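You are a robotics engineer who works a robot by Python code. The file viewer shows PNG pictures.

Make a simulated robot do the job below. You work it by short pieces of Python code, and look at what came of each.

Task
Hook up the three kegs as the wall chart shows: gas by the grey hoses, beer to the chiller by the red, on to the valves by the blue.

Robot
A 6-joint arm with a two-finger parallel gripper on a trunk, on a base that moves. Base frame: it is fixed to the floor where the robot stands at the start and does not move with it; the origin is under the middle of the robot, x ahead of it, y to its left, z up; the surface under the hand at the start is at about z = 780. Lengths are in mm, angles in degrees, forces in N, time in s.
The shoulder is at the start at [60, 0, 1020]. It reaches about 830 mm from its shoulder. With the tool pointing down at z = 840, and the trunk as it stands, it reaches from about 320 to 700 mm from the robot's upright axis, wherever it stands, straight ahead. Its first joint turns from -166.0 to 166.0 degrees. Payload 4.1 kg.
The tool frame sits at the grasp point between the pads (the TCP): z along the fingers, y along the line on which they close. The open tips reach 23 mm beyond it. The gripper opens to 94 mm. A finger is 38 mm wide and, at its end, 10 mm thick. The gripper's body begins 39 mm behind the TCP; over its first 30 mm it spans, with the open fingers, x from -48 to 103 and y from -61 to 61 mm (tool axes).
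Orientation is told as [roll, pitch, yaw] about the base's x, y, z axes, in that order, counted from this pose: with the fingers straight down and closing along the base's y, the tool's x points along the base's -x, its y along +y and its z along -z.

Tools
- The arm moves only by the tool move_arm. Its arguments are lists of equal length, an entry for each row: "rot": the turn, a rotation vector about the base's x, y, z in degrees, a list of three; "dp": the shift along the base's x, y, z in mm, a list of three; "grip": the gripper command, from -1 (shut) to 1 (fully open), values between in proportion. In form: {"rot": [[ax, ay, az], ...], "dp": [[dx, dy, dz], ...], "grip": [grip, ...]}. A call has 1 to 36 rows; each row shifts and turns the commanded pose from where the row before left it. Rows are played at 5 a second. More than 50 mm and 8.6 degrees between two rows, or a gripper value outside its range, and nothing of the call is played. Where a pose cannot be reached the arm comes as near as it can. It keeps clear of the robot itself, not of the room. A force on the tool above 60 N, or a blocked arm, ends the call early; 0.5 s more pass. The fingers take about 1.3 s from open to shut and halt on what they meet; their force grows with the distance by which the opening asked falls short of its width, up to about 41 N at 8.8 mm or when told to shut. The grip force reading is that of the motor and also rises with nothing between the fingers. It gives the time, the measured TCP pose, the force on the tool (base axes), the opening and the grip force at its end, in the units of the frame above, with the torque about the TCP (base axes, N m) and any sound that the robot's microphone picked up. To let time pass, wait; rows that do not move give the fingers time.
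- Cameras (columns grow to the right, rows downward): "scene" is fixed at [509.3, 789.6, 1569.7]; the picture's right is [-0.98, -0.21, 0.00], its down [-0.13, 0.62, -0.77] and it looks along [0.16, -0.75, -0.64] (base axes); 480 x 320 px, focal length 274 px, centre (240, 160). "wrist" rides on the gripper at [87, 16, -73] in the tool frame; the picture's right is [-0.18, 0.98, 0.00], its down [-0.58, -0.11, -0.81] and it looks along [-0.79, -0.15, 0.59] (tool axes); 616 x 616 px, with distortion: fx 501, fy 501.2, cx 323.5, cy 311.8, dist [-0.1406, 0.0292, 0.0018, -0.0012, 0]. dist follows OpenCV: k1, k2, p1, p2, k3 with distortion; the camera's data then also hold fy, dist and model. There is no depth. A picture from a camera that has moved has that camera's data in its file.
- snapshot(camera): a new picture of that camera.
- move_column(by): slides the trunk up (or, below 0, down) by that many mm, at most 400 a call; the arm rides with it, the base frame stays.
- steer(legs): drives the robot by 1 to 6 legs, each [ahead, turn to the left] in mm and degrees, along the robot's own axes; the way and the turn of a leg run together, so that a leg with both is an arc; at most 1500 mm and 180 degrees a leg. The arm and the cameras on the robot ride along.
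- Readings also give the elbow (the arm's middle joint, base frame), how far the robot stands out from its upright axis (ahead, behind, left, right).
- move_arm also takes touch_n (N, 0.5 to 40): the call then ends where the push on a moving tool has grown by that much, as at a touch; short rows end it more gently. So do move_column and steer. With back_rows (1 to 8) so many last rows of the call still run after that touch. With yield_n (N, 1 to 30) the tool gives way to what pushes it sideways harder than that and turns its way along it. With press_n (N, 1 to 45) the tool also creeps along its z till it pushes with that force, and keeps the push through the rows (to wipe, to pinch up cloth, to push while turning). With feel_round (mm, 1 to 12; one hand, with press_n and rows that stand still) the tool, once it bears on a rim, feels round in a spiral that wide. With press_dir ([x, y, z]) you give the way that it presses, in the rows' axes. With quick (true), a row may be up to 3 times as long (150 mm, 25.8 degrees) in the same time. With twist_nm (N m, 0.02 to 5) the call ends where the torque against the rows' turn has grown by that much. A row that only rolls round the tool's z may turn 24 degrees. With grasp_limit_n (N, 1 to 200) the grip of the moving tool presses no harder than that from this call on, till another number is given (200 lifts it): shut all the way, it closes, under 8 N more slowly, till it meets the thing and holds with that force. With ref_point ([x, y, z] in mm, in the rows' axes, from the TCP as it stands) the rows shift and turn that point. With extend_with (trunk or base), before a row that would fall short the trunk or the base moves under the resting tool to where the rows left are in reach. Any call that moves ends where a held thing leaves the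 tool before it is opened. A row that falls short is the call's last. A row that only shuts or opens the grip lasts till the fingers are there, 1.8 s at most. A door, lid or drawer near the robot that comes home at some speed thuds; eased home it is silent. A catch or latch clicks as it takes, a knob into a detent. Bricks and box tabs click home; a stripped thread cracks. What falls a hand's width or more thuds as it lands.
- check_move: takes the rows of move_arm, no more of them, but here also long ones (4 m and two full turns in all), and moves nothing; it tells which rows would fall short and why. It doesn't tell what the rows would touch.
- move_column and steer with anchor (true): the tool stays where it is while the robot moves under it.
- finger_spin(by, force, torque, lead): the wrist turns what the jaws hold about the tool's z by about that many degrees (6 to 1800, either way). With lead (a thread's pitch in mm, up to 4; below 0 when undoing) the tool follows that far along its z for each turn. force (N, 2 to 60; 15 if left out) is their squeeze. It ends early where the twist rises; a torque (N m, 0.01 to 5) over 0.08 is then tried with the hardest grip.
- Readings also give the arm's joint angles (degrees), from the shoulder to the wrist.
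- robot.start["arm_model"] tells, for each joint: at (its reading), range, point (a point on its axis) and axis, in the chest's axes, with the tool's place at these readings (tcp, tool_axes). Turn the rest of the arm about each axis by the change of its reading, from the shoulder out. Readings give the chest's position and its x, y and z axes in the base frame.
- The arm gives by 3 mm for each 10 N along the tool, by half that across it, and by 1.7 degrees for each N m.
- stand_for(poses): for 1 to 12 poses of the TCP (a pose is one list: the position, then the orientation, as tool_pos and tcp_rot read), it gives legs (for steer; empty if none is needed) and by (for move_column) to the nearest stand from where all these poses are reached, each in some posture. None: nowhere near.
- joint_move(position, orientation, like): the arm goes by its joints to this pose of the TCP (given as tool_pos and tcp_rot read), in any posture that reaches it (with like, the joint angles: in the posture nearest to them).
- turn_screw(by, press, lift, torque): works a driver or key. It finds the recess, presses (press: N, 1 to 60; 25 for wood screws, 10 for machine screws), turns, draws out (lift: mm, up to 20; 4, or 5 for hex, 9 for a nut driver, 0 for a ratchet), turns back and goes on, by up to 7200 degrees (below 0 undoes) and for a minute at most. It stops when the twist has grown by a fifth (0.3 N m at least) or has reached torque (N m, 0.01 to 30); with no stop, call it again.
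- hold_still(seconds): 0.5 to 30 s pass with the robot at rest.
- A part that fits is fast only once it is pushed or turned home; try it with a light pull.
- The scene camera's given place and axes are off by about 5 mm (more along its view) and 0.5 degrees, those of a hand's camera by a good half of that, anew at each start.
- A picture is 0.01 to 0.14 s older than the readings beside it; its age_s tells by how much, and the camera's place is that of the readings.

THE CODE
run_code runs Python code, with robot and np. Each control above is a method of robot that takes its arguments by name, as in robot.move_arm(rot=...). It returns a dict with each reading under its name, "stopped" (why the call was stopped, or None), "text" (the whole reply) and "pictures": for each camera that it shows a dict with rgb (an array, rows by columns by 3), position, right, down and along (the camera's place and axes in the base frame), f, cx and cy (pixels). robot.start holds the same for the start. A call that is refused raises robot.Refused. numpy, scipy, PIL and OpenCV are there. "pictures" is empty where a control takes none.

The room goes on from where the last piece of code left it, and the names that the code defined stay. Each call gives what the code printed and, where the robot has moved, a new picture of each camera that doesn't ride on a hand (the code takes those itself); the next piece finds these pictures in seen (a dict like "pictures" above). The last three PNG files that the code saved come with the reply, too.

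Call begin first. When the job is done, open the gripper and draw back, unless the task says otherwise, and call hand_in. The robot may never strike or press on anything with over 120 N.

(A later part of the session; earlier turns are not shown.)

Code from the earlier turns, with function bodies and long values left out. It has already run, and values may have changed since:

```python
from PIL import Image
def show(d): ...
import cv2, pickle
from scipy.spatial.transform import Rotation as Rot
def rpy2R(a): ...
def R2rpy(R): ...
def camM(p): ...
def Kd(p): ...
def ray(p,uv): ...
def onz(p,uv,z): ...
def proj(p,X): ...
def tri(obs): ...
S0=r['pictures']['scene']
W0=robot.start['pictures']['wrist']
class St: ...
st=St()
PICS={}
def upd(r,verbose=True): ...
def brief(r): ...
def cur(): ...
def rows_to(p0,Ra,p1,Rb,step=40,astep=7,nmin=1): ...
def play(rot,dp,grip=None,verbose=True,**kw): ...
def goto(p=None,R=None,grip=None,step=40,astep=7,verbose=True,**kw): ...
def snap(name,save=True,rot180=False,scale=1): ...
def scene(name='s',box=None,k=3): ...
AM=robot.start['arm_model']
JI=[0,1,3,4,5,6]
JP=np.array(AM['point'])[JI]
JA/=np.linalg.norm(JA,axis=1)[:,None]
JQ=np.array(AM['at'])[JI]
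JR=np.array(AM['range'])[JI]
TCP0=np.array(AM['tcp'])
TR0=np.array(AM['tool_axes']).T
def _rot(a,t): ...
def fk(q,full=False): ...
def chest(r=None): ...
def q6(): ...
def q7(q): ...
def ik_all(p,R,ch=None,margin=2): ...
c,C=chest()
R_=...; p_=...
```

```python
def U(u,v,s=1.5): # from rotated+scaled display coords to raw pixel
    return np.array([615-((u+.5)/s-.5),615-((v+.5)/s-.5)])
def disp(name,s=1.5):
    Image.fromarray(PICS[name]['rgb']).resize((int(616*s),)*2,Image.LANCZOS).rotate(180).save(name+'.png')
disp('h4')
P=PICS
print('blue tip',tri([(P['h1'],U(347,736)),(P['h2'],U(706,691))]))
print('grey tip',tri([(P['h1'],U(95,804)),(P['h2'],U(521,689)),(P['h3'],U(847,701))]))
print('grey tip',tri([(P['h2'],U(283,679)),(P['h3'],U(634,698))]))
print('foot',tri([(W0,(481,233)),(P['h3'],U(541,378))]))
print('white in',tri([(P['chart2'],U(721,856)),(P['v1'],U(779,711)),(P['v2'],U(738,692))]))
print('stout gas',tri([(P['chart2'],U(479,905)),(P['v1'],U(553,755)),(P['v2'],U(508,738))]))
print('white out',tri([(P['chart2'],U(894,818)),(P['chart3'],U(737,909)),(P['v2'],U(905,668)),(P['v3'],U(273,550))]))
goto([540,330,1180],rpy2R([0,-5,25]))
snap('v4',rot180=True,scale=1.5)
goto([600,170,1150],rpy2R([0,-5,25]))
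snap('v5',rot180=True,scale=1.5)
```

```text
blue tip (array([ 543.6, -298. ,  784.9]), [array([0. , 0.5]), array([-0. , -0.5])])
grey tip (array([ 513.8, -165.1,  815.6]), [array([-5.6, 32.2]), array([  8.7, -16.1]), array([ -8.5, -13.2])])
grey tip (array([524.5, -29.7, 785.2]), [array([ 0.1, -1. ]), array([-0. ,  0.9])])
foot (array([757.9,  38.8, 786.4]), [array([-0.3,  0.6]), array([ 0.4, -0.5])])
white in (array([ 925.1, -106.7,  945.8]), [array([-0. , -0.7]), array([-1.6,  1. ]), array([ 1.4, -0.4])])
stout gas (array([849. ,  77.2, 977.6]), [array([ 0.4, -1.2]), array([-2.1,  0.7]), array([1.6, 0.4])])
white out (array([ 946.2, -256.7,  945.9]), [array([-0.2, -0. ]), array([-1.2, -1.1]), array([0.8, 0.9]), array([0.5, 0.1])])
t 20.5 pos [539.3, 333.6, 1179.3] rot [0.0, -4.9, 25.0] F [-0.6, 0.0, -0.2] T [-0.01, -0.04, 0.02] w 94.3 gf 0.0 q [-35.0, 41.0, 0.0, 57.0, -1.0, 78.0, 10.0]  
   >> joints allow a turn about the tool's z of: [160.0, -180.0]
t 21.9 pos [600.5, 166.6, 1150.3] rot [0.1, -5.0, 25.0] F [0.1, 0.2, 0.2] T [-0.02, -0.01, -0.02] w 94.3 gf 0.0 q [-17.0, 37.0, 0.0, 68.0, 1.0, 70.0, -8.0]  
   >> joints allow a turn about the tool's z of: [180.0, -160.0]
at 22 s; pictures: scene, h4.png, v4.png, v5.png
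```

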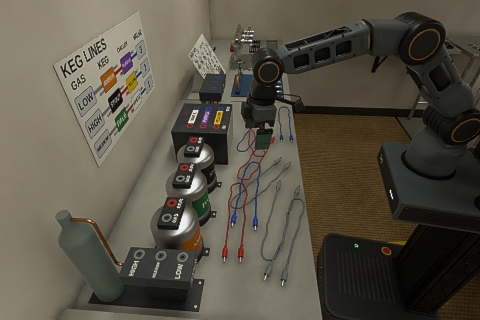

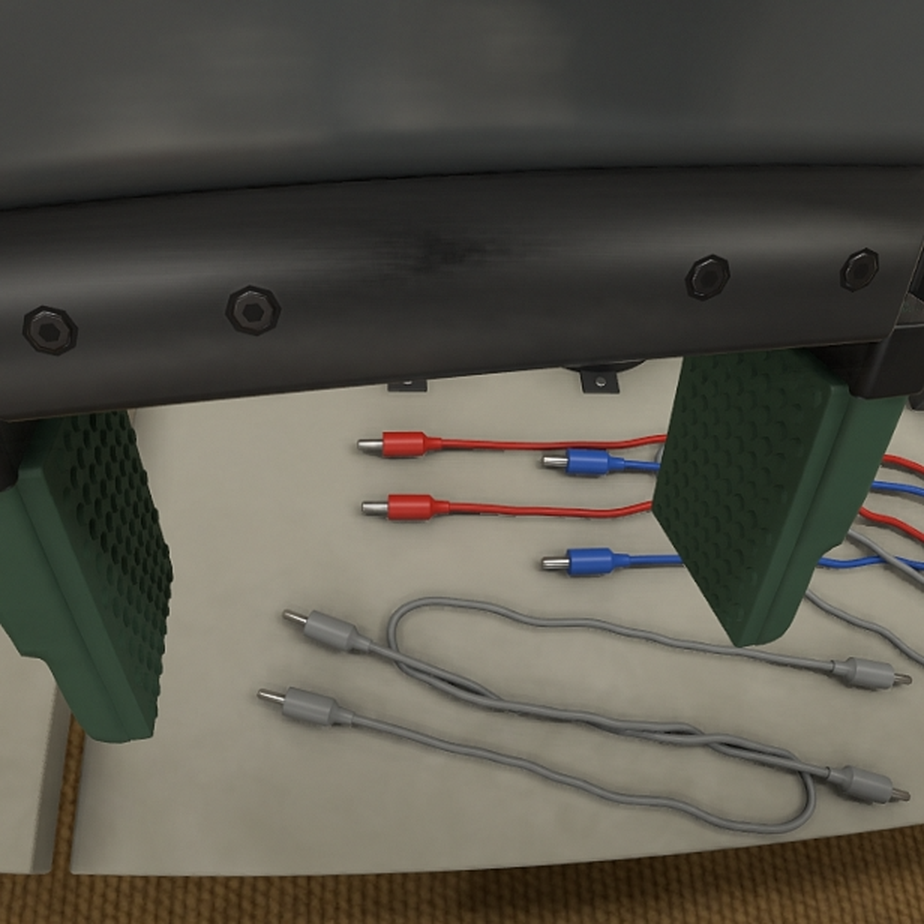

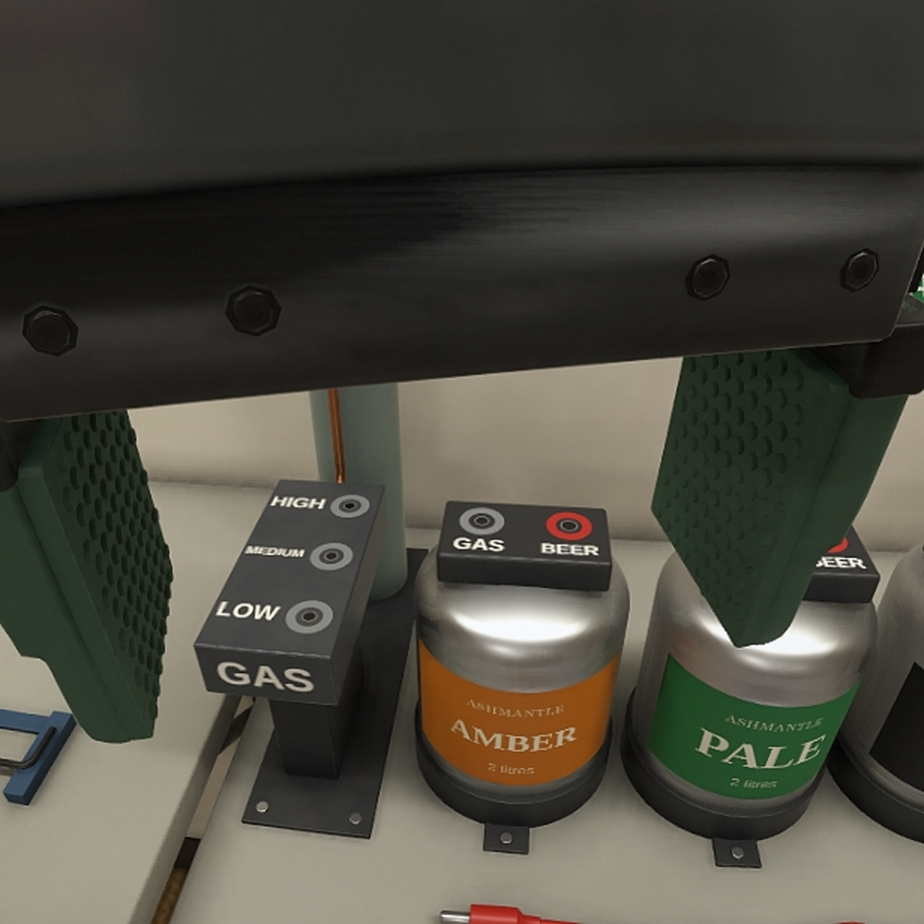

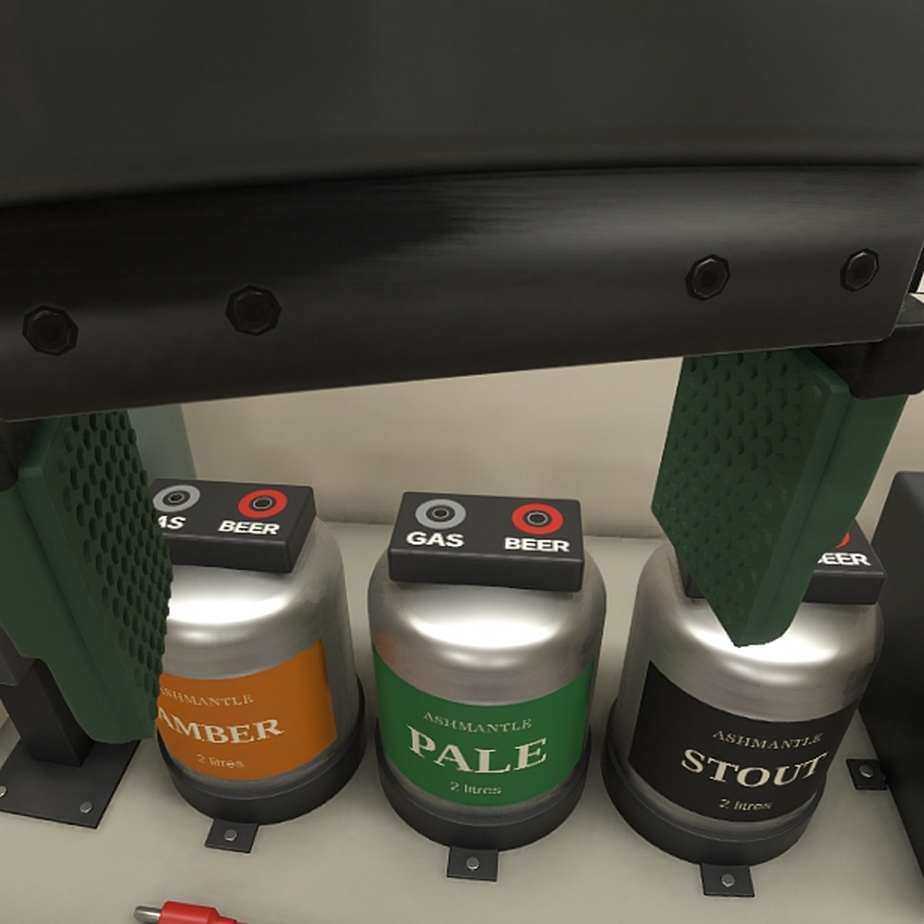

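```python
obs={
'A_gas':[('v1',104,786),('v2',61,771),('v4',481,521),('v5',177,498)],
'A_beer':[('v1',179,783),('v2',134,768),('v4',569,525),('v5',262,503)],
'P_gas':[('v1',328,775),('v2',282,759),('v5',440,513)],
'P_beer':[('v1',405,769),('v2',359,752),('v5',538,518)],
'S_gas':[('chart2',479,905),('v1',553,755),('v2',508,738)],
'S_beer':[('chart2',556,894),('v1',629,747),('v2',583,730)],
'W_in':[('chart2',721,856),('v1',779,711),('v2',738,692)],
'Pu_in':[('chart2',755,900),('v1',814,759),('v2',771,741)],
'Y_in':[('v1',855,817),('v2',809,799),('v3',37,711)],
'W_out':[('chart2',894,818),('chart3',737,909),('v2',905,668),('v3',273,550)],
'HIGH':[('v1',14,771),('v4',349,506)],
}
SOCK={}
for k,o in obs.items():
    X,e=tri([(P[n],U(u,v)) for n,u,v in o]); SOCK[k]=X; print(k,X,np.abs(e).max())
zc=945.8
SOCK['Pu_out']=onz(P['v3'],U(283,598),zc); SOCK['Y_out']=onz(P['v3'],U(297,657),zc)
zg=SOCK['HIGH'][2]
SOCK['MED']=onz(P['v4'],U(331,556),zg); SOCK['LOW']=onz(P['v4'],U(309,616),zg)
SOCK['V1'],e=tri([(P['v3'],U(520,525)),(S0,np.array((641,265))/3-.33)]);print(e)
SOCK['V2'],e=tri([(P['v3'],U(610,506)),(S0,np.array((648,247))/3-.33)]);print(e)
SOCK['V3']=2*SOCK['V2']-SOCK['V1']
for k in SOCK: print(k,SOCK[k])
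# static mask of the gripper (open)
MASK=np.zeros((924,924),np.uint8)
cv2.fillPoly(MASK,[np.array([(0,0),(924,0),(924,400),(905,410),(845,550),(790,645),(735,655),(645,510),(678,365),(135,415),(180,570),(160,745),(95,750),(45,670),(0,640)])],1)
MASK=cv2.resize(MASK[::-1,::-1],(616,616),interpolation=cv2.INTER_NEAREST)
def ortho(names,z,xr,yr,res=1.0,mask=True):
    xs=np.arange(xr[1],xr[0],-res); ys=np.arange(yr[1],yr[0],-res)
    X,Y=np.meshgrid(xs,ys,indexing='ij'); G=np.c_[X.ravel(),Y.ravel(),np.full(X.size,z)]
    out=np.zeros(X.shape+(3,),np.uint8); best=np.full(X.shape,1e9)
    for n in names:
        p=PICS[n]; c=(G-p['position'])@camM(p).T; x=c[:,0]/c[:,2];y=c[:,1]/c[:,2];r2=x*x+y*y
        K,D=Kd(p); f=1+D[0]*r2+D[1]*r2*r2
        u=(K[0,0]*(x*f+2*D[2]*x*y+D[3]*(r2+2*x*x))+K[0,2]).reshape(X.shape).astype('f4'); v=(K[1,1]*(y*f+D[2]*(r2+2*y*y)+2*D[3]*x*y)+K[1,2]).reshape(X.shape).astype('f4')
        im=cv2.remap(p['rgb'],u,v,cv2.INTER_CUBIC); h,w=p['rgb'].shape[:2]
        ok=(u>0)&(u<w-1)&(v>0)&(v<h-1)&(c[:,2]>0).reshape(X.shape)&(r2<1.5).reshape(X.shape)
        if mask and h==616: ok&=cv2.remap(MASK,u,v,cv2.INTER_NEAREST)==0
        d=np.linalg.norm(c,axis=1).reshape(X.shape); s=ok&(d<best); out[s]=im[s]; best[s]=d[s]
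    return out
def grid(im,xr,yr,res,step=50):
    im=im.copy()
    for x in np.arange(np.ceil(xr[0]/step)*step,xr[1],step):
        v=int(round((xr[1]-x)/res)); cv2.line(im,(0,v),(12,v),(255,255,0),1); cv2.putText(im,str(int(x)),(14,v+4),0,.4,(255,255,0),1)
        for y in np.arange(np.ceil(yr[0]/step)*step,yr[1],step):
            cv2.circle(im,(int(round((yr[1]-y)/res)),v),1,(0,0,0),-1)
    for y in np.arange(np.ceil(yr[0]/step)*step,yr[1],step):
        u=int(round((yr[1]-y)/res)); cv2.line(im,(u,0),(u,10),(255,255,0),1); cv2.putText(im,str(int(y)),(u-14,22),0,.4,(255,255,0),1)
    return im
xr=(380,800);yr=(-650,500)
Image.fromarray(grid(ortho(['h1','h2','h3','h4'],785,xr,yr,.7),xr,yr,.7)).save('map.png')
```

```text
A_gas [809.2 378.3 975. ] 1.8
A_beer [814.1 325.9 977. ] 1.6
P_gas [831.  228.  974.2] 1.4
P_beer [836.6 176.1 975.8] 2.0
S_gas [849.   77.2 977.6] 2.1
S_beer [855.2  25.6 977.7] 1.6
W_in [ 925.1 -106.7  945.8] 1.6
Pu_in [ 870.4 -114.1  946.1] 1.8
Y_in [ 817.  -122.6  944.2] 1.9
W_out [ 946.2 -256.7  945.9] 1.2
HIGH [841.9 477.1 947.8] 1.2
[array([-0.2,  1.7]), array([0.2, 0.3])]
[array([-0.2,  1.9]), array([0.2, 0.4])]
A_gas [809.2 378.3 975. ]
A_beer [814.1 325.9 977. ]
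P_gas [831.  228.  974.2]
P_beer [836.6 176.1 975.8]
S_gas [849.   77.2 977.6]
S_beer [855.2  25.6 977.7]
W_in [ 925.1 -106.7  945.8]
Pu_in [ 870.4 -114.1  946.1]
Y_in [ 817.  -122.6  944.2]
W_out [ 946.2 -256.7  945.9]
HIGH [841.9 477.1 947.8]
Pu_out [ 892.2 -263.9  945.8]
Y_out [ 836.7 -271.6  945.8]
MED [786.1 468.3 947.8]
LOW [732.4 460.9 947.8]
V1 [ 900.7 -423.9  977.4]
V2 [ 907.3 -489.7  979.3]
V3 [ 913.9 -555.6  981.1]
at 22 s; pictures: map.png
```

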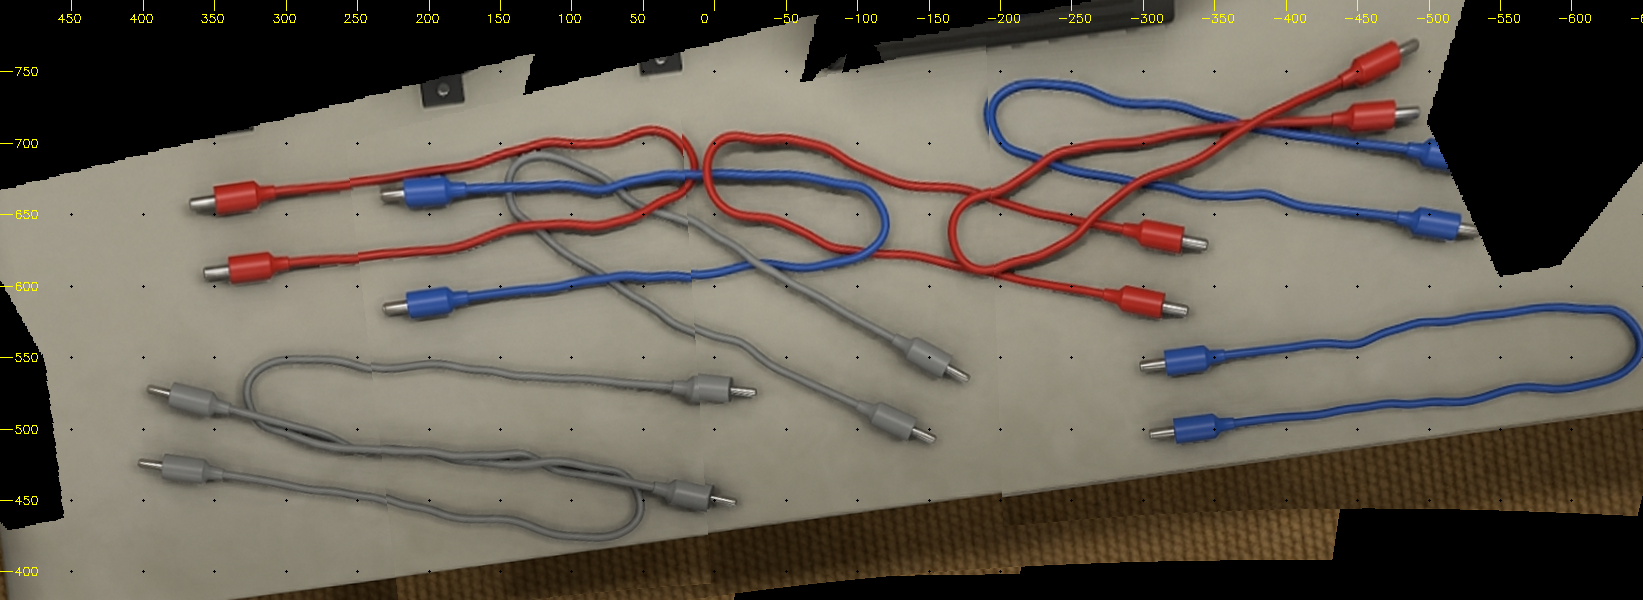

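```python
def ok(p,R): 
    s=ik_all(p,R); print(np.array(p),[np.round(x) for x in s]); return len(s)>0
goto([420,250,1150],rpy2R([0,0,20]))
ok([250,420,1000],rpy2R([0,0,0])); ok([250,420,900],rpy2R([0,0,-20]))
r=goto([230,430,1100],rpy2R([0,0,0]));print(r['stands out'])
goto([230,430,900],rpy2R([0,-10,-15]))
snap('u1',rot180=True)
goto([230,430,900],rpy2R([0,-10,-45]))
snap('u2',rot180=True)
scene()
```

```text
t 23.3 pos [415.8, 249.6, 1152.3] rot [0.0, -0.5, 20.0] F [-0.3, -1.4, 0.2] T [0.02, -0.01, 0.01] w 94.3 gf 0.1 q [-35.0, 15.0, 0.0, 101.0, -0.0, 64.0, 15.0]  
   >> joints allow a turn about the tool's z of: [150.0, -180.0]
[ 250  420 1000] [array([-66.,  33., 103.,  -0.,  44.,  66.])]
[250 420 900] [array([-66.,  46., 101.,  -0.,  33.,  86.])]
t 25.2 pos [234.4, 434.0, 1099.3] rot [0.0, 0.1, -0.2] F [-0.7, 0.8, -0.5] T [-0.02, 0.01, 0.02] w 94.3 gf 0.0 q [-68.0, 24.0, 0.0, 97.0, 0.0, 59.0, 68.0]  
   >> joints allow a turn about the tool's z of: [100.0, -240.0]
[284.0, 255.0, 495.0, 268.0]
t 26.7 pos [224.7, 428.7, 896.0] rot [0.1, -9.8, -14.8] F [0.1, 0.6, -0.3] T [-0.02, 0.04, 0.03] w 94.3 gf 0.0 q [-73.0, 46.0, 0.0, 102.0, -18.0, 32.0, 103.0]  
   >> joints allow a turn about the tool's z of: [70.0, -270.0]
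t 28.2 pos [233.0, 431.7, 902.0] rot [0.0, -10.0, -45.0] F [-0.6, 0.1, 0.3] T [-0.01, -0.02, 0.0] w 94.3 gf 0.1 q [-72.0, 48.0, 0.0, 97.0, -14.0, 40.0, 128.0]  
   >> joints allow a turn about the tool's z of: [40.0, -300.0]
at 28 s; pictures: scene, u1.png, u2.png, s.png
```

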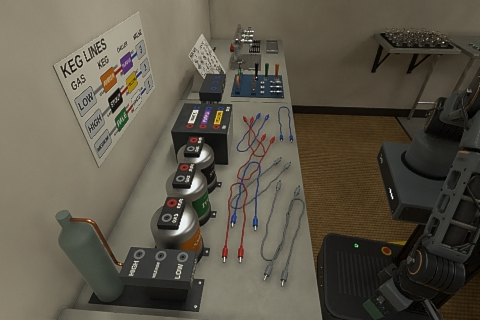

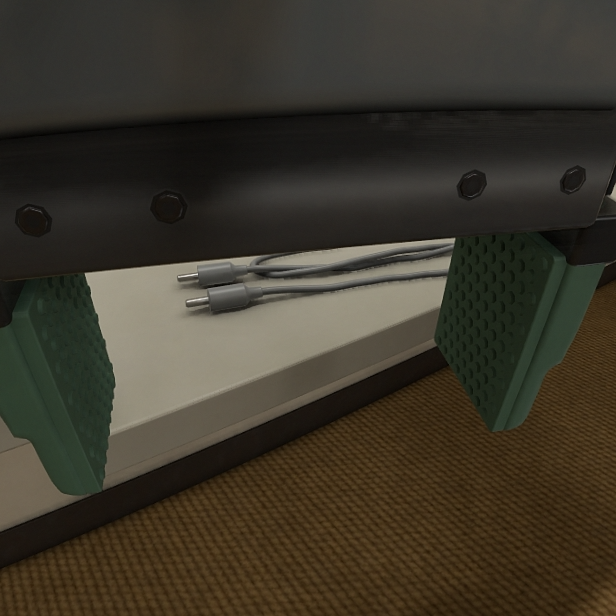

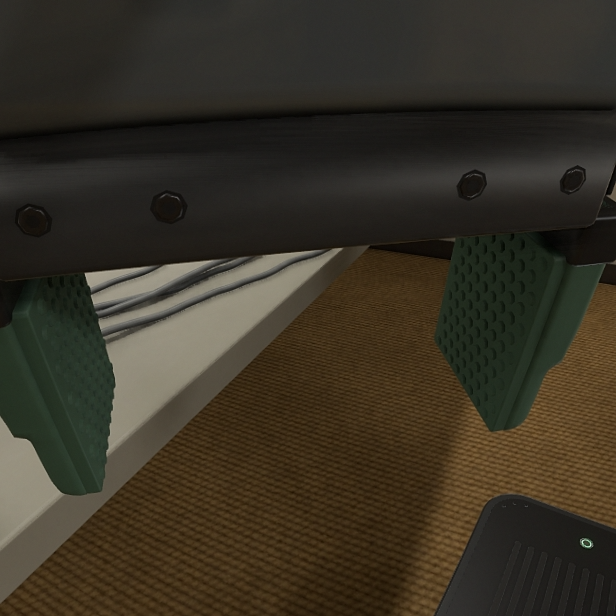

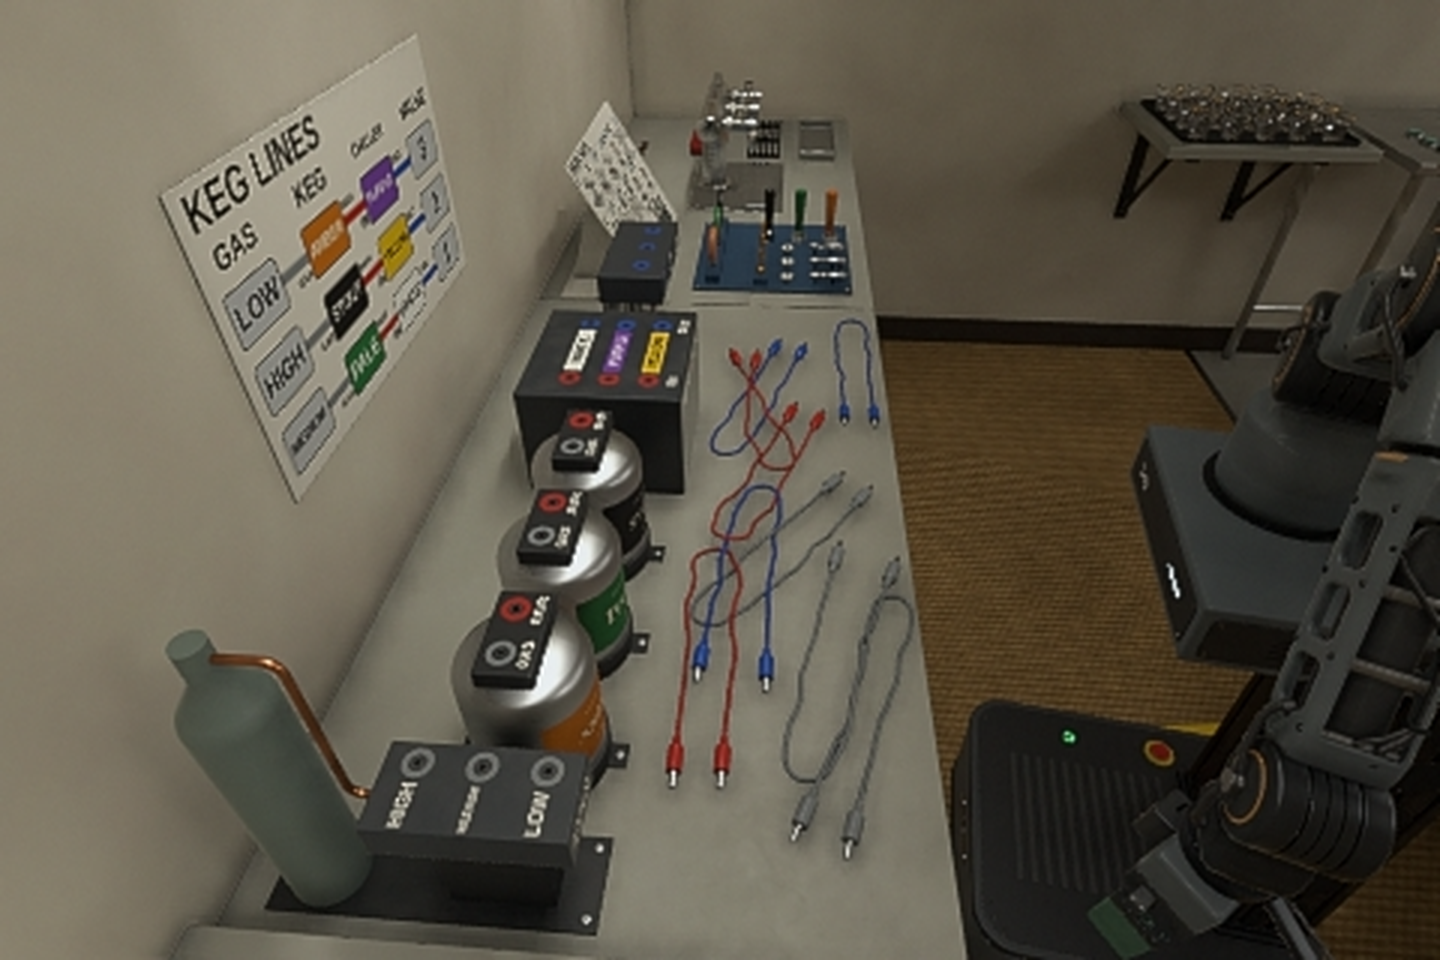

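```python
goto([200,450,950],rpy2R([0,-5,35]))
snap('u3',rot180=True)
goto([100,480,1100],rpy2R([0,0,110]))
snap('u4',rot180=True)
goto([0,480,1100],rpy2R([0,0,200]))
snap('u5',rot180=True)
```

```text
t 31.1 pos [200.0, 449.6, 948.4] rot [-0.4, -4.9, 34.9] F [0.7, 0.7, 0.4] T [0.01, 0.01, 0.0] w 94.3 gf 0.1 q [-74.0, 39.0, 0.0, 103.0, -6.0, 34.0, 44.0]  
   >> joints allow a turn about the tool's z of: [130.0, -210.0]
t 33.8 pos [100.4, 478.0, 1100.0] rot [0.3, 0.0, 109.7] F [0.9, -0.5, 0.3] T [0.02, 0.0, 0.02] w 94.3 gf 0.1 q [-85.0, 26.0, 0.0, 94.0, 0.0, 60.0, -25.0]  
   >> joints allow a turn about the tool's z of: [190.0, -140.0]
t 36.9 pos [-0.7, 482.6, 1100.0] rot [0.2, -0.1, -159.7] F [-0.8, -0.1, -0.1] T [-0.03, 0.01, -0.01] w 94.3 gf 0.0 q [-97.0, 27.0, 0.0, 92.0, 0.0, 61.0, -103.0]  
   >> joints allow a turn about the tool's z of: [270.0, -70.0]
at 37 s; pictures: scene, u3.png, u4.png, u5.png
```

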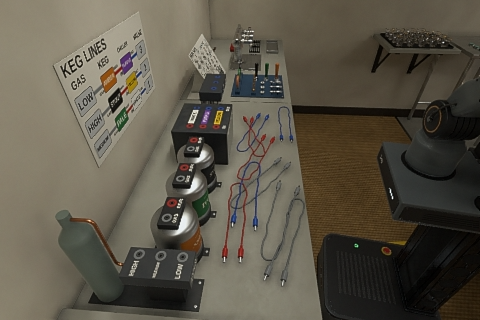

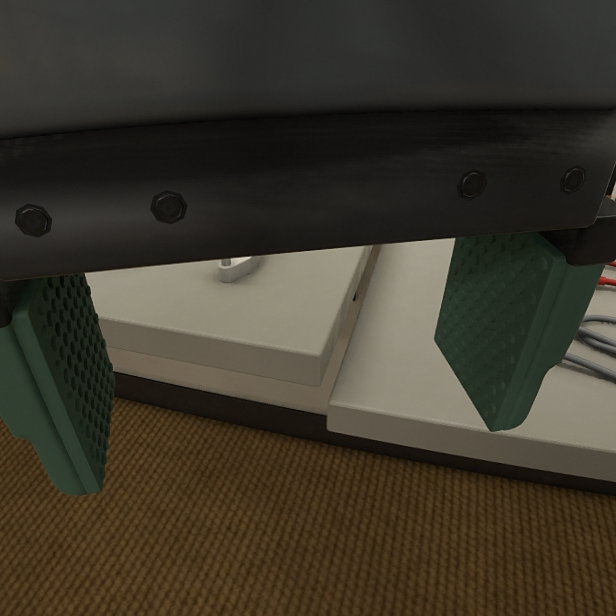

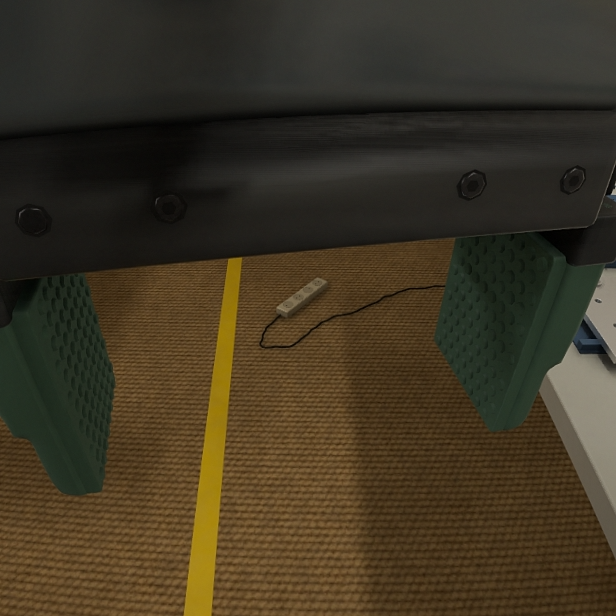

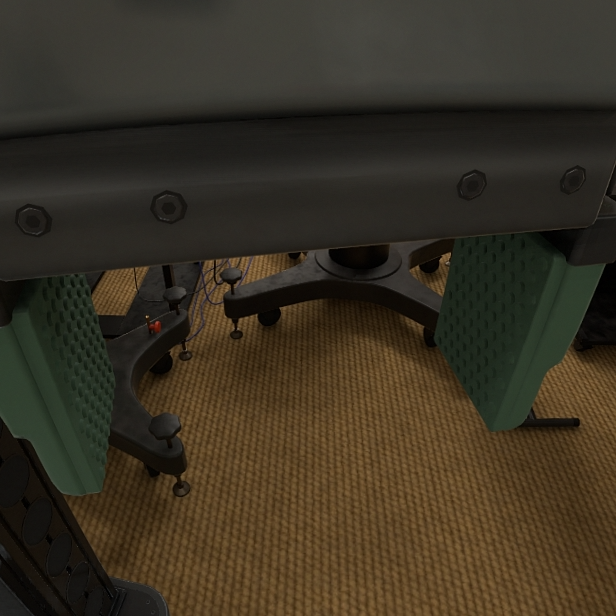

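```python
for uv in [(181,490),(185,355),(578,422),(236,334)]: print(onz(P['u5'],U(*uv,s=1),0))
print(onz(P['u4'],U(265,345,s=1),0))
TH=np.radians(7.8); NB=np.array([np.cos(TH),np.sin(TH),0]); TB=np.array([-np.sin(TH),np.cos(TH),0]); EZ=np.array([0,0,1.])
def B(n,t,z): return n*NB+t*TB+z*EZ
def toB(X): X=np.array(X); return np.array([X@NB,X@TB,X[...,2]]).T
for k in SOCK: print(k,toB(SOCK[k]))
goto([150,460,1120],rpy2R([0,0,90]))
goto([400,200,1150],rpy2R([0,0,20]))
```

```text
[-611.9   76.1    0. ]
[-1134.2   -91.3     0. ]
[-1025.   1213.1     0. ]
[-1277.4    56.8     0. ]
[-199.9 1704.     0. ]
A_gas [853.  264.9 975. ]
A_beer [850.8 212.4 977. ]
P_gas [854.2 113.2 974.2]
P_beer [852.7  61.  975.8]
S_gas [851.6 -38.7 977.6]
S_beer [850.8 -90.7 977.7]
W_in [ 902.  -231.3  945.8]
Pu_in [ 846.8 -231.2  946.1]
Y_in [ 792.8 -232.3  944.2]
W_out [ 902.7 -382.7  945.9]
HIGH [898.8 358.4 947.8]
Pu_out [ 848.2 -382.6  945.8]
Y_out [ 792.1 -382.6  945.8]
MED [842.4 357.2 947.8]
LOW [788.1 357.3 947.8]
V1 [ 834.9 -542.2  977.4]
V2 [ 832.5 -608.3  979.3]
V3 [ 830.1 -674.5  981.1]
t 40.5 pos [151.5, 459.8, 1119.7] rot [-0.4, -0.5, 89.8] F [0.5, 0.4, -0.7] T [0.0, -0.01, -0.01] w 94.3 gf 0.1 q [-79.0, 23.0, 0.0, 96.0, -0.0, 61.0, -11.0]  
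   >> joints allow a turn about the tool's z of: [180.0, -160.0]
t 42.9 pos [401.3, 198.9, 1149.5] rot [0.5, 0.7, 20.1] F [-0.1, 0.2, 1.0] T [0.0, -0.01, 0.01] w 94.3 gf 0.1 q [-30.0, 9.0, 0.0, 110.0, 1.0, 62.0, 10.0]  
   >> joints allow a turn about the tool's z of: [160.0, -180.0]
at 43 s; pictures: scene
```

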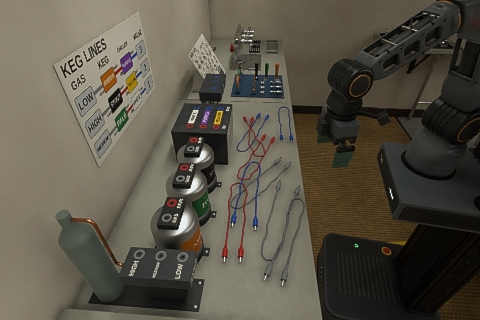

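```python
r=upd(robot.steer(legs=[[0,50],[220,0],[0,-42.3]])); print(r['robot x, y, heading'],r['chest position'],r['chest axes'],r['trunk travel left (down, up)'])
snap('a1',rot180=True,scale=1.5)
```

```text
t 48.8 pos [517.8, 415.4, 1147.8] rot [0.2, 0.6, 27.2] F [0.1, -0.4, 0.0] T [-0.03, -0.03, -0.01] w 94.3 gf 0.0 q [-30.0, 8.0, 0.0, 110.0, 0.0, 62.0, 10.0]  
[146.0, 172.9, 7.1] [145.5, 168.7, 1149.7] [[0.9925, 0.1221, 0.0001], [-0.1221, 0.9925, -0.0001], [-0.0001, 0.0001, 1.0]] [-580.0, 10.0]
at 49 s; pictures: scene, a1.png
```

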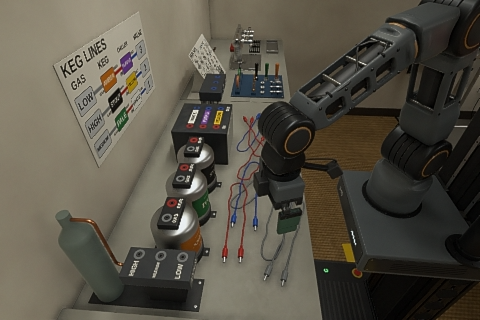

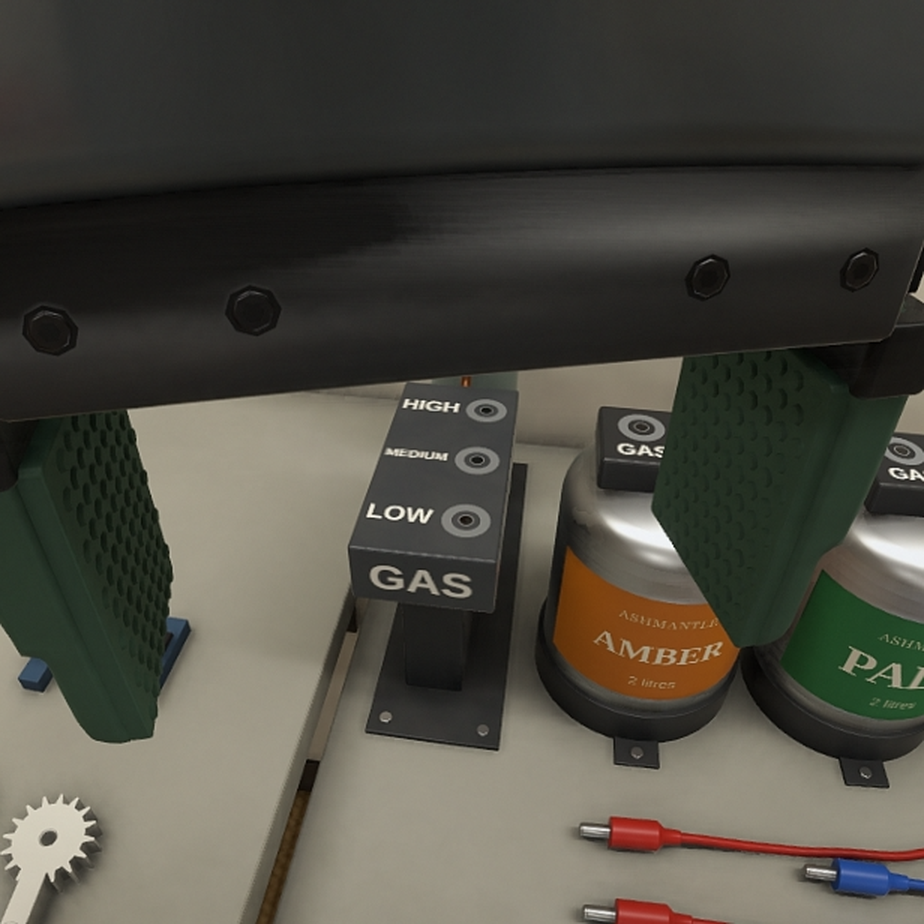

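```python
THD=7.8
def Rt(head,tilt,roll=0): return rpy2R([roll,-tilt,THD+head])
def go(p=None,R=None,tol=0.6,it=2,verbose=True,**kw):
    p0,Ra=cur(); p=p0 if p is None else np.array(p,float); R=Ra if R is None else R
    s=ik_all(p,R)
    if not s: raise RuntimeError('no IK for %s'%toB(p))
    rot,dp=rows_to(p0,Ra,p,R,kw.pop('step',40),kw.pop('astep',7))
    r=play(rot+[[0,0,0]]*2,dp+[[0,0,0]]*2,kw.pop('grip',None),False,**kw)
    for i in range(it):
        if r['stopped'] or 'out of reach' in r['text']: break
        p0,Ra=cur()
        if np.linalg.norm(p-p0)<tol and Rot.from_matrix(R@Ra.T).magnitude()<np.radians(.4): break
        rot,dp=rows_to(p0,Ra,p,R); r=play(rot+[[0,0,0]]*2,dp+[[0,0,0]]*2,None,False)
    if verbose or 'out of reach' in r['text']: print('B',toB(r['tool_pos']),end=' '); brief(r)
    return r
# hand-eye as given
p=PICS['a1']; pt,Rtt=p['tool']
print((p['position']-pt)@Rtt, np.round(camM(p)@Rtt,4).tolist())
for nm in ['h1','h3','v4']:
    p=PICS[nm]; pt,Rtt=p['tool']; print((p['position']-pt)@Rtt, np.round(camM(p)@Rtt,4).tolist())
go(B(740,350,1080),Rt(10,0)); snap('c1',rot180=True,scale=1.5)
go(B(760,357,1030),Rt(0,15)); snap('c2',rot180=True,scale=1.5)
go(B(767,357,1010),Rt(0,35)); snap('c3',rot180=True,scale=1.5)
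```

```text
[ 87.8  16.4 -71.6] [[-0.1865, 0.9825, -0.0027], [-0.5795, -0.1122, -0.8072], [-0.7934, -0.1489, 0.5903]]
[ 86.5  16.1 -71.9] [[-0.184, 0.9829, -0.0015], [-0.5824, -0.1102, -0.8054], [-0.7918, -0.1473, 0.5927]]
[ 87.8  15.7 -72.1] [[-0.1838, 0.983, -0.0002], [-0.5799, -0.1085, -0.8075], [-0.7938, -0.1483, 0.5899]]
[ 86.2  14.5 -73. ] [[-0.1837, 0.9829, -0.0002], [-0.5817, -0.1089, -0.8061], [-0.7924, -0.148, 0.5918]]
B [ 739.5  349.3 1081.4] t 52.3 pos [685.3, 446.4, 1081.4] rot [0.1, -0.1, 17.8] F [-0.2, -0.3, -0.4] T [-0.01, 0.01, -0.01] w 94.3 gf 0.0 q [-22.0, 40.0, 0.0, 74.0, -0.0, 65.0, 12.0]  
   >> mean force: [0.14, 0.12, -0.17]
   >> joints allow a turn about the tool's z of: [160.0, -180.0]
B [ 760.5  357.  1029.7] t 55.0 pos [705.0, 456.9, 1029.7] rot [0.3, -14.9, 7.9] F [0.1, -0.2, -0.3] T [-0.01, 0.01, 0.0] w 94.3 gf 0.0 q [-24.0, 41.0, 0.0, 83.0, -8.0, 42.0, 29.0]  
   >> mean force: [-0.52, 0.24, -0.04]
   >> joints allow a turn about the tool's z of: [140.0, -200.0]
B [ 767.9  358.5 1009. ] t 57.5 pos [712.1, 459.4, 1009.0] rot [-0.2, -35.1, 7.5] F [-0.8, 1.0, -0.3] T [-0.01, 0.0, -0.01] w 94.3 gf 0.0 q [-26.0, 39.0, 0.0, 96.0, -51.0, 19.0, 71.0]  
   >> mean force: [0.41, -0.04, -0.1]
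   >> joints allow a turn about the tool's z of: [100.0, -240.0]
at 58 s; pictures: scene, c1.png, c2.png, c3.png
```

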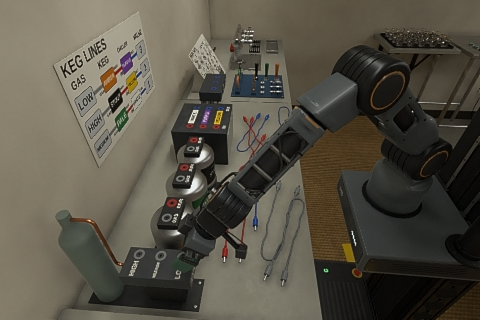

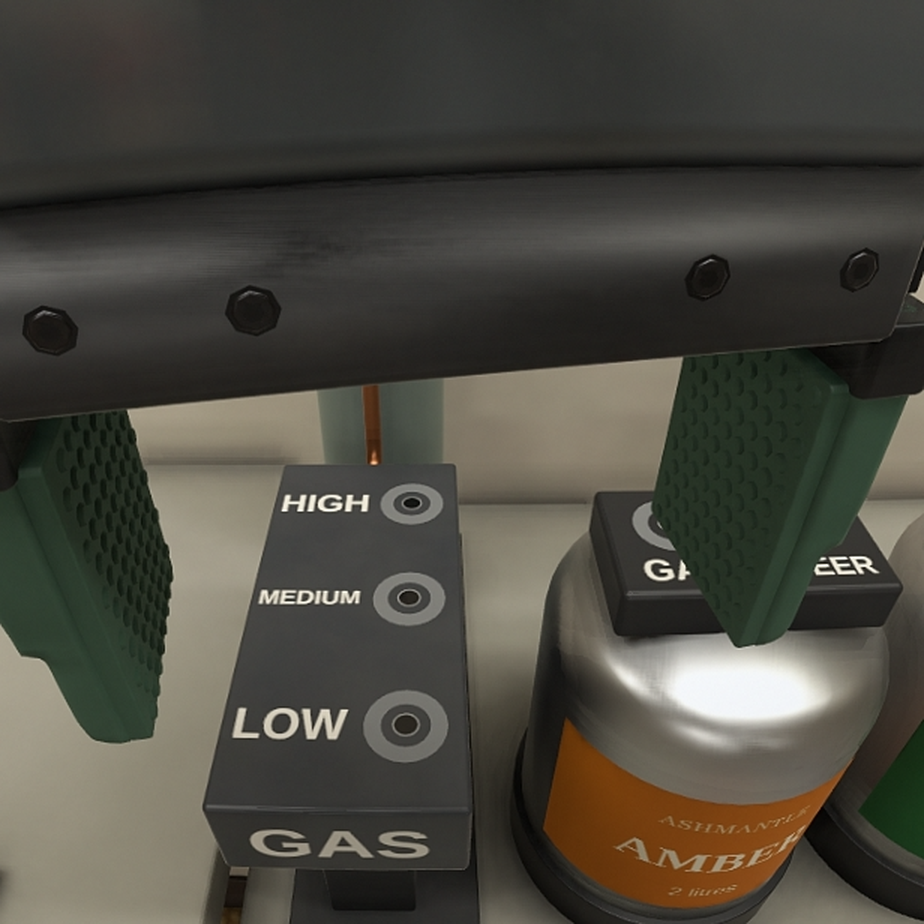

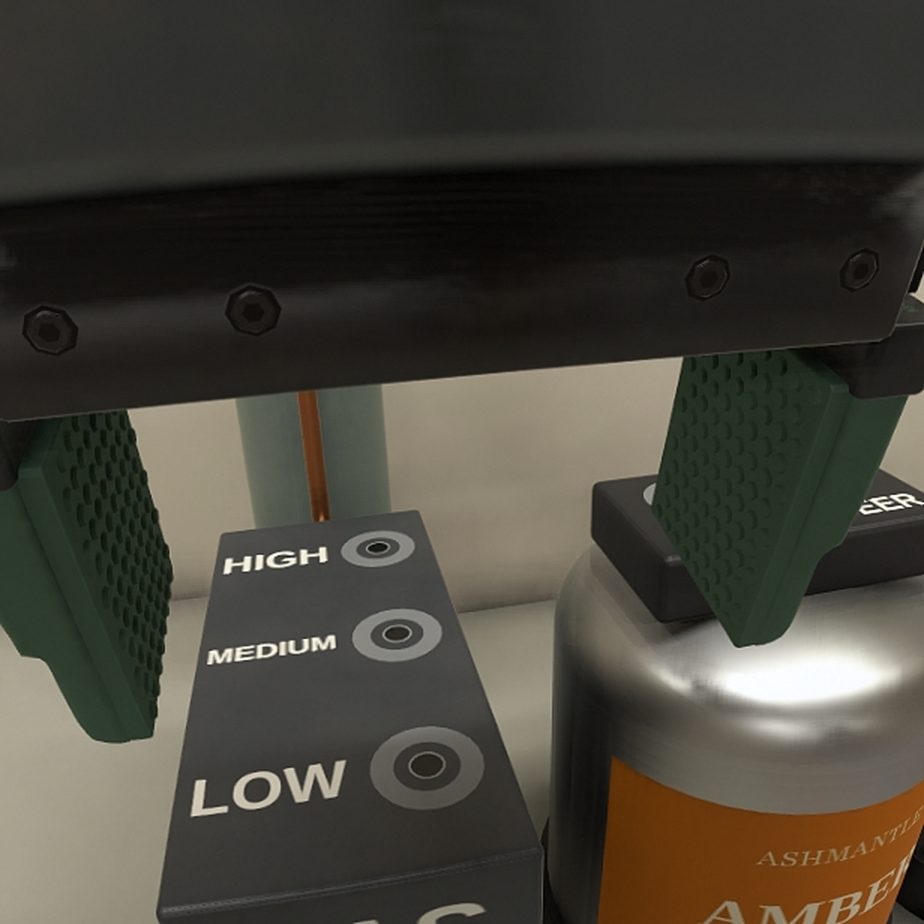

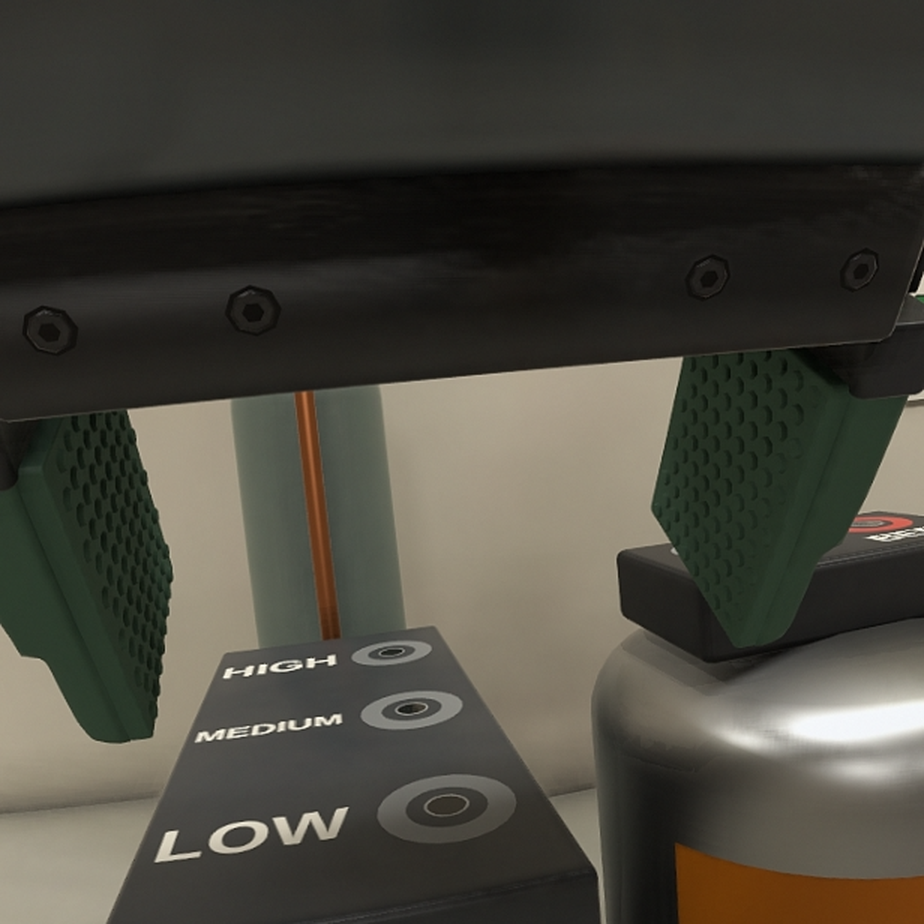

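```python
from scipy.ndimage import map_coordinates, gaussian_filter1d
def samp(p,X):
    uv=proj(p,X.reshape(-1,3)); im=p['rgb'].astype('f4')
    v=np.stack([map_coordinates(im[...,c],[uv[:,1],uv[:,0]],order=1,mode='nearest') for c in range(3)],-1)
    return v.reshape(X.shape[:-1]+(3,)),uv.reshape(X.shape[:-1]+(2,))
def ringfit(p,X0,search=7,R=13.5,usemask=True,rin=7.0):
    X0=np.array(X0,float); c=X0-p['position']
    if c@p['along']<40 or (c@p['along'])/np.linalg.norm(c)<.72: return None
    g=np.arange(-search-18,search+18.01,.5); G=X0+g[:,None,None]*[1,0,0]+g[None,:,None]*[0,1,0]
    v,uv=samp(p,G); I=v.max(-1).astype('f4')
    t=np.arange(-18,18.01,.5); rr=np.hypot(*np.meshgrid(t,t)); T=((rr>rin)&(rr<R)).astype('f4')
    m=cv2.matchTemplate(I,T,cv2.TM_CCOEFF_NORMED); i,j=np.unravel_index(m.argmax(),m.shape)
    X=X0+np.array([i*.5-search,j*.5-search,0]); sc=m.max()
    a=np.linspace(0,2*np.pi,72,endpoint=False); e=np.c_[np.cos(a),np.sin(a),0*a]
    for it in range(3):
        rs=np.arange(R-2.5,R+2.51,.1); v,uv=samp(p,X+e[:,None,:]*rs[None,:,None])
        d=-gaussian_filter1d(v.max(-1),4,axis=1,order=1,mode='nearest'); k=d.argmax(1); s=d.max(1); re=rs[k]
        u=uv[np.arange(72),k]; good=(u.min(1)>2)&(u.max(1)<613)&(k>0)&(k<len(rs)-1)&(s>.35*np.median(s))
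        if usemask: good&=MASK[np.clip(u[:,1].astype(int),0,615),np.clip(u[:,0].astype(int),0,615)]==0
        if good.sum()<36: return None
        A=np.c_[e[good,:2],np.ones(good.sum())]; w=np.ones(good.sum())
        for _ in range(6):
            s_=np.linalg.lstsq(A*w[:,None],re[good]*w,rcond=None)[0]; res=re[good]-A@s_; w=1/np.sqrt(1+(res/.2)**2)
        X=X+[s_[0],s_[1],0]; R=s_[2]
        if not 10<R<17: return None
    return dict(X=X,uv=proj(p,X),R=R,score=float(sc),n=int((np.abs(res)<.4).sum()))
CAL=['a1','c1','c2','c3']
for i,(n,t,z,h,tl) in enumerate([(740,350,1080,45,0),(780,370,1070,-35,5),(780,300,1080,80,-5),(760,240,1090,10,0),(800,240,1050,0,25),(790,200,1080,50,0),(800,260,1080,-40,0),(770,90,1090,10,-5),(800,90,1050,0,25),(770,-60,1090,10,-5),(800,-60,1050,0,25),(800,-30,1080,-40,0),(780,-90,1080,45,0)]):
    go(B(n,t,z),Rt(h,tl),it=0,verbose=False); snap('k%d'%i,save=False); CAL.append('k%d'%i)
OBS=[]
for nm in CAL:
    for k in SOCK:
        f=ringfit(PICS[nm],SOCK[k])
        if f and f['score']>.6 and f['n']>50: OBS.append((nm,k,f['uv'])); print(nm,k,f['X']-SOCK[k],round(f['R'],2),round(f['score'],2),f['n'])
```

```text
a1 A_gas [-3.5  0.2  0. ] 13.5 0.84 53
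a1 HIGH [-3.4  0.6  0. ] 13.38 0.89 63
a1 MED [-2.   2.1  0. ] 13.43 0.88 68
a1 LOW [-2.4  2.1  0. ] 13.4 0.89 72
c1 HIGH [-1.1  0.3  0. ] 13.38 0.87 72
c1 MED [0.4 1.7 0. ] 13.34 0.88 72
c1 LOW [0.  1.7 0. ] 13.34 0.87 72
c2 HIGH [-1.1  0.2  0. ] 13.39 0.86 72
c2 MED [0.3 1.6 0. ] 13.36 0.88 72
c2 LOW [-0.1  1.6  0. ] 13.33 0.74 72
c3 HIGH [-2.1 -0.1  0. ] 13.29 0.82 60
c3 MED [-0.4  1.4  0. ] 13.26 0.84 71
c3 LOW [-0.4  1.3  0. ] 13.21 0.66 72
k0 A_gas [-3.4 -0.5  0. ] 13.46 0.75 62
k0 HIGH [-2.7 -0.7  0. ] 13.31 0.82 52
k0 MED [-0.9  0.9  0. ] 13.3 0.87 72
k0 LOW [-1.   0.9  0. ] 13.28 0.87 72
k1 A_gas [-1.9 -3.5  0. ] 13.61 0.8 72
k1 A_beer [-1.8 -0.6  0. ] 13.46 0.87 71
k1 HIGH [-1.4 -0.6  0. ] 13.4 0.87 72
k1 MED [0.  0.8 0. ] 13.39 0.84 72
k1 LOW [-0.5  0.7  0. ] 13.34 0.85 72
k2 A_gas [-2.3  0.3  0. ] 13.52 0.79 72
k2 MED [1.1 1.3 0. ] 13.36 0.87 72
k2 LOW [0.7 1.2 0. ] 13.36 0.85 72
k3 A_gas [-2.1  0.8  0. ] 13.57 0.8 72
k3 A_beer [-1.9  1.4  0. ] 13.43 0.88 72
k3 LOW [-0.3  1.6  0. ] 13.35 0.87 72
k4 A_gas [-0.9 -0.4  0. ] 13.58 0.81 72
k4 A_beer [-2.   0.4  0. ] 13.31 0.87 72
k4 P_gas [-0.7 -2.7  0. ] 13.65 0.85 72
k5 A_gas [-3.   1.3  0. ] 13.51 0.78 72
k5 A_beer [-2.3  0.9  0. ] 13.35 0.86 72
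k5 P_gas [-3.7  0.5  0. ] 13.54 0.73 62
k5 HIGH [-1.6 -0.7  0. ] 13.33 0.88 71
k5 MED [0.2 0.7 0. ] 13.33 0.89 72
k6 A_gas [-3.8 -1.   0. ] 13.48 0.79 72
k6 A_beer [-3.1  0.9  0. ] 13.36 0.87 72
k6 P_gas [-4.4 -2.6  0. ] 13.54 0.82 72
k6 P_beer [-4.4 -0.1  0. ] 13.45 0.89 53
k7 P_gas [-3.   0.3  0. ] 13.59 0.8 72
k7 P_beer [-3.   0.2  0. ] 13.5 0.88 72
k8 P_gas [-0.7 -0.8  0. ] 13.67 0.82 72
k8 P_beer [-2.1 -0.9  0. ] 13.45 0.88 72
k8 S_gas [-4.4  1.4  0. ] 13.19 0.75 61
k9 S_gas [-4.1 -1.7  0. ] 13.25 0.79 72
k9 S_beer [-3.6 -0.8  0. ] 13.24 0.87 72
k9 Pu_in [-4.3  0.4  0. ] 13.4 0.92 72
k10 S_gas [-1.5 -0.5  0. ] 13.32 0.82 72
k10 S_beer [-1.1  0.1  0. ] 13.31 0.87 72
k10 W_in [-0.3 -0.2  0. ] 13.56 0.91 70
k11 S_gas [-3.4 -0.4  0. ] 13.27 0.78 72
k11 S_beer [-2.9  0.4  0. ] 13.3 0.87 72
k11 W_in [-3.8 -0.3  0. ] 13.51 0.91 69
k12 P_beer [-1.2  0.3  0. ] 13.52 0.88 72
k12 S_gas [-1.6 -1.1  0. ] 13.28 0.78 72
k12 S_beer [-1.1 -0.5  0. ] 13.28 0.87 72
at 88 s; pictures: scene
```

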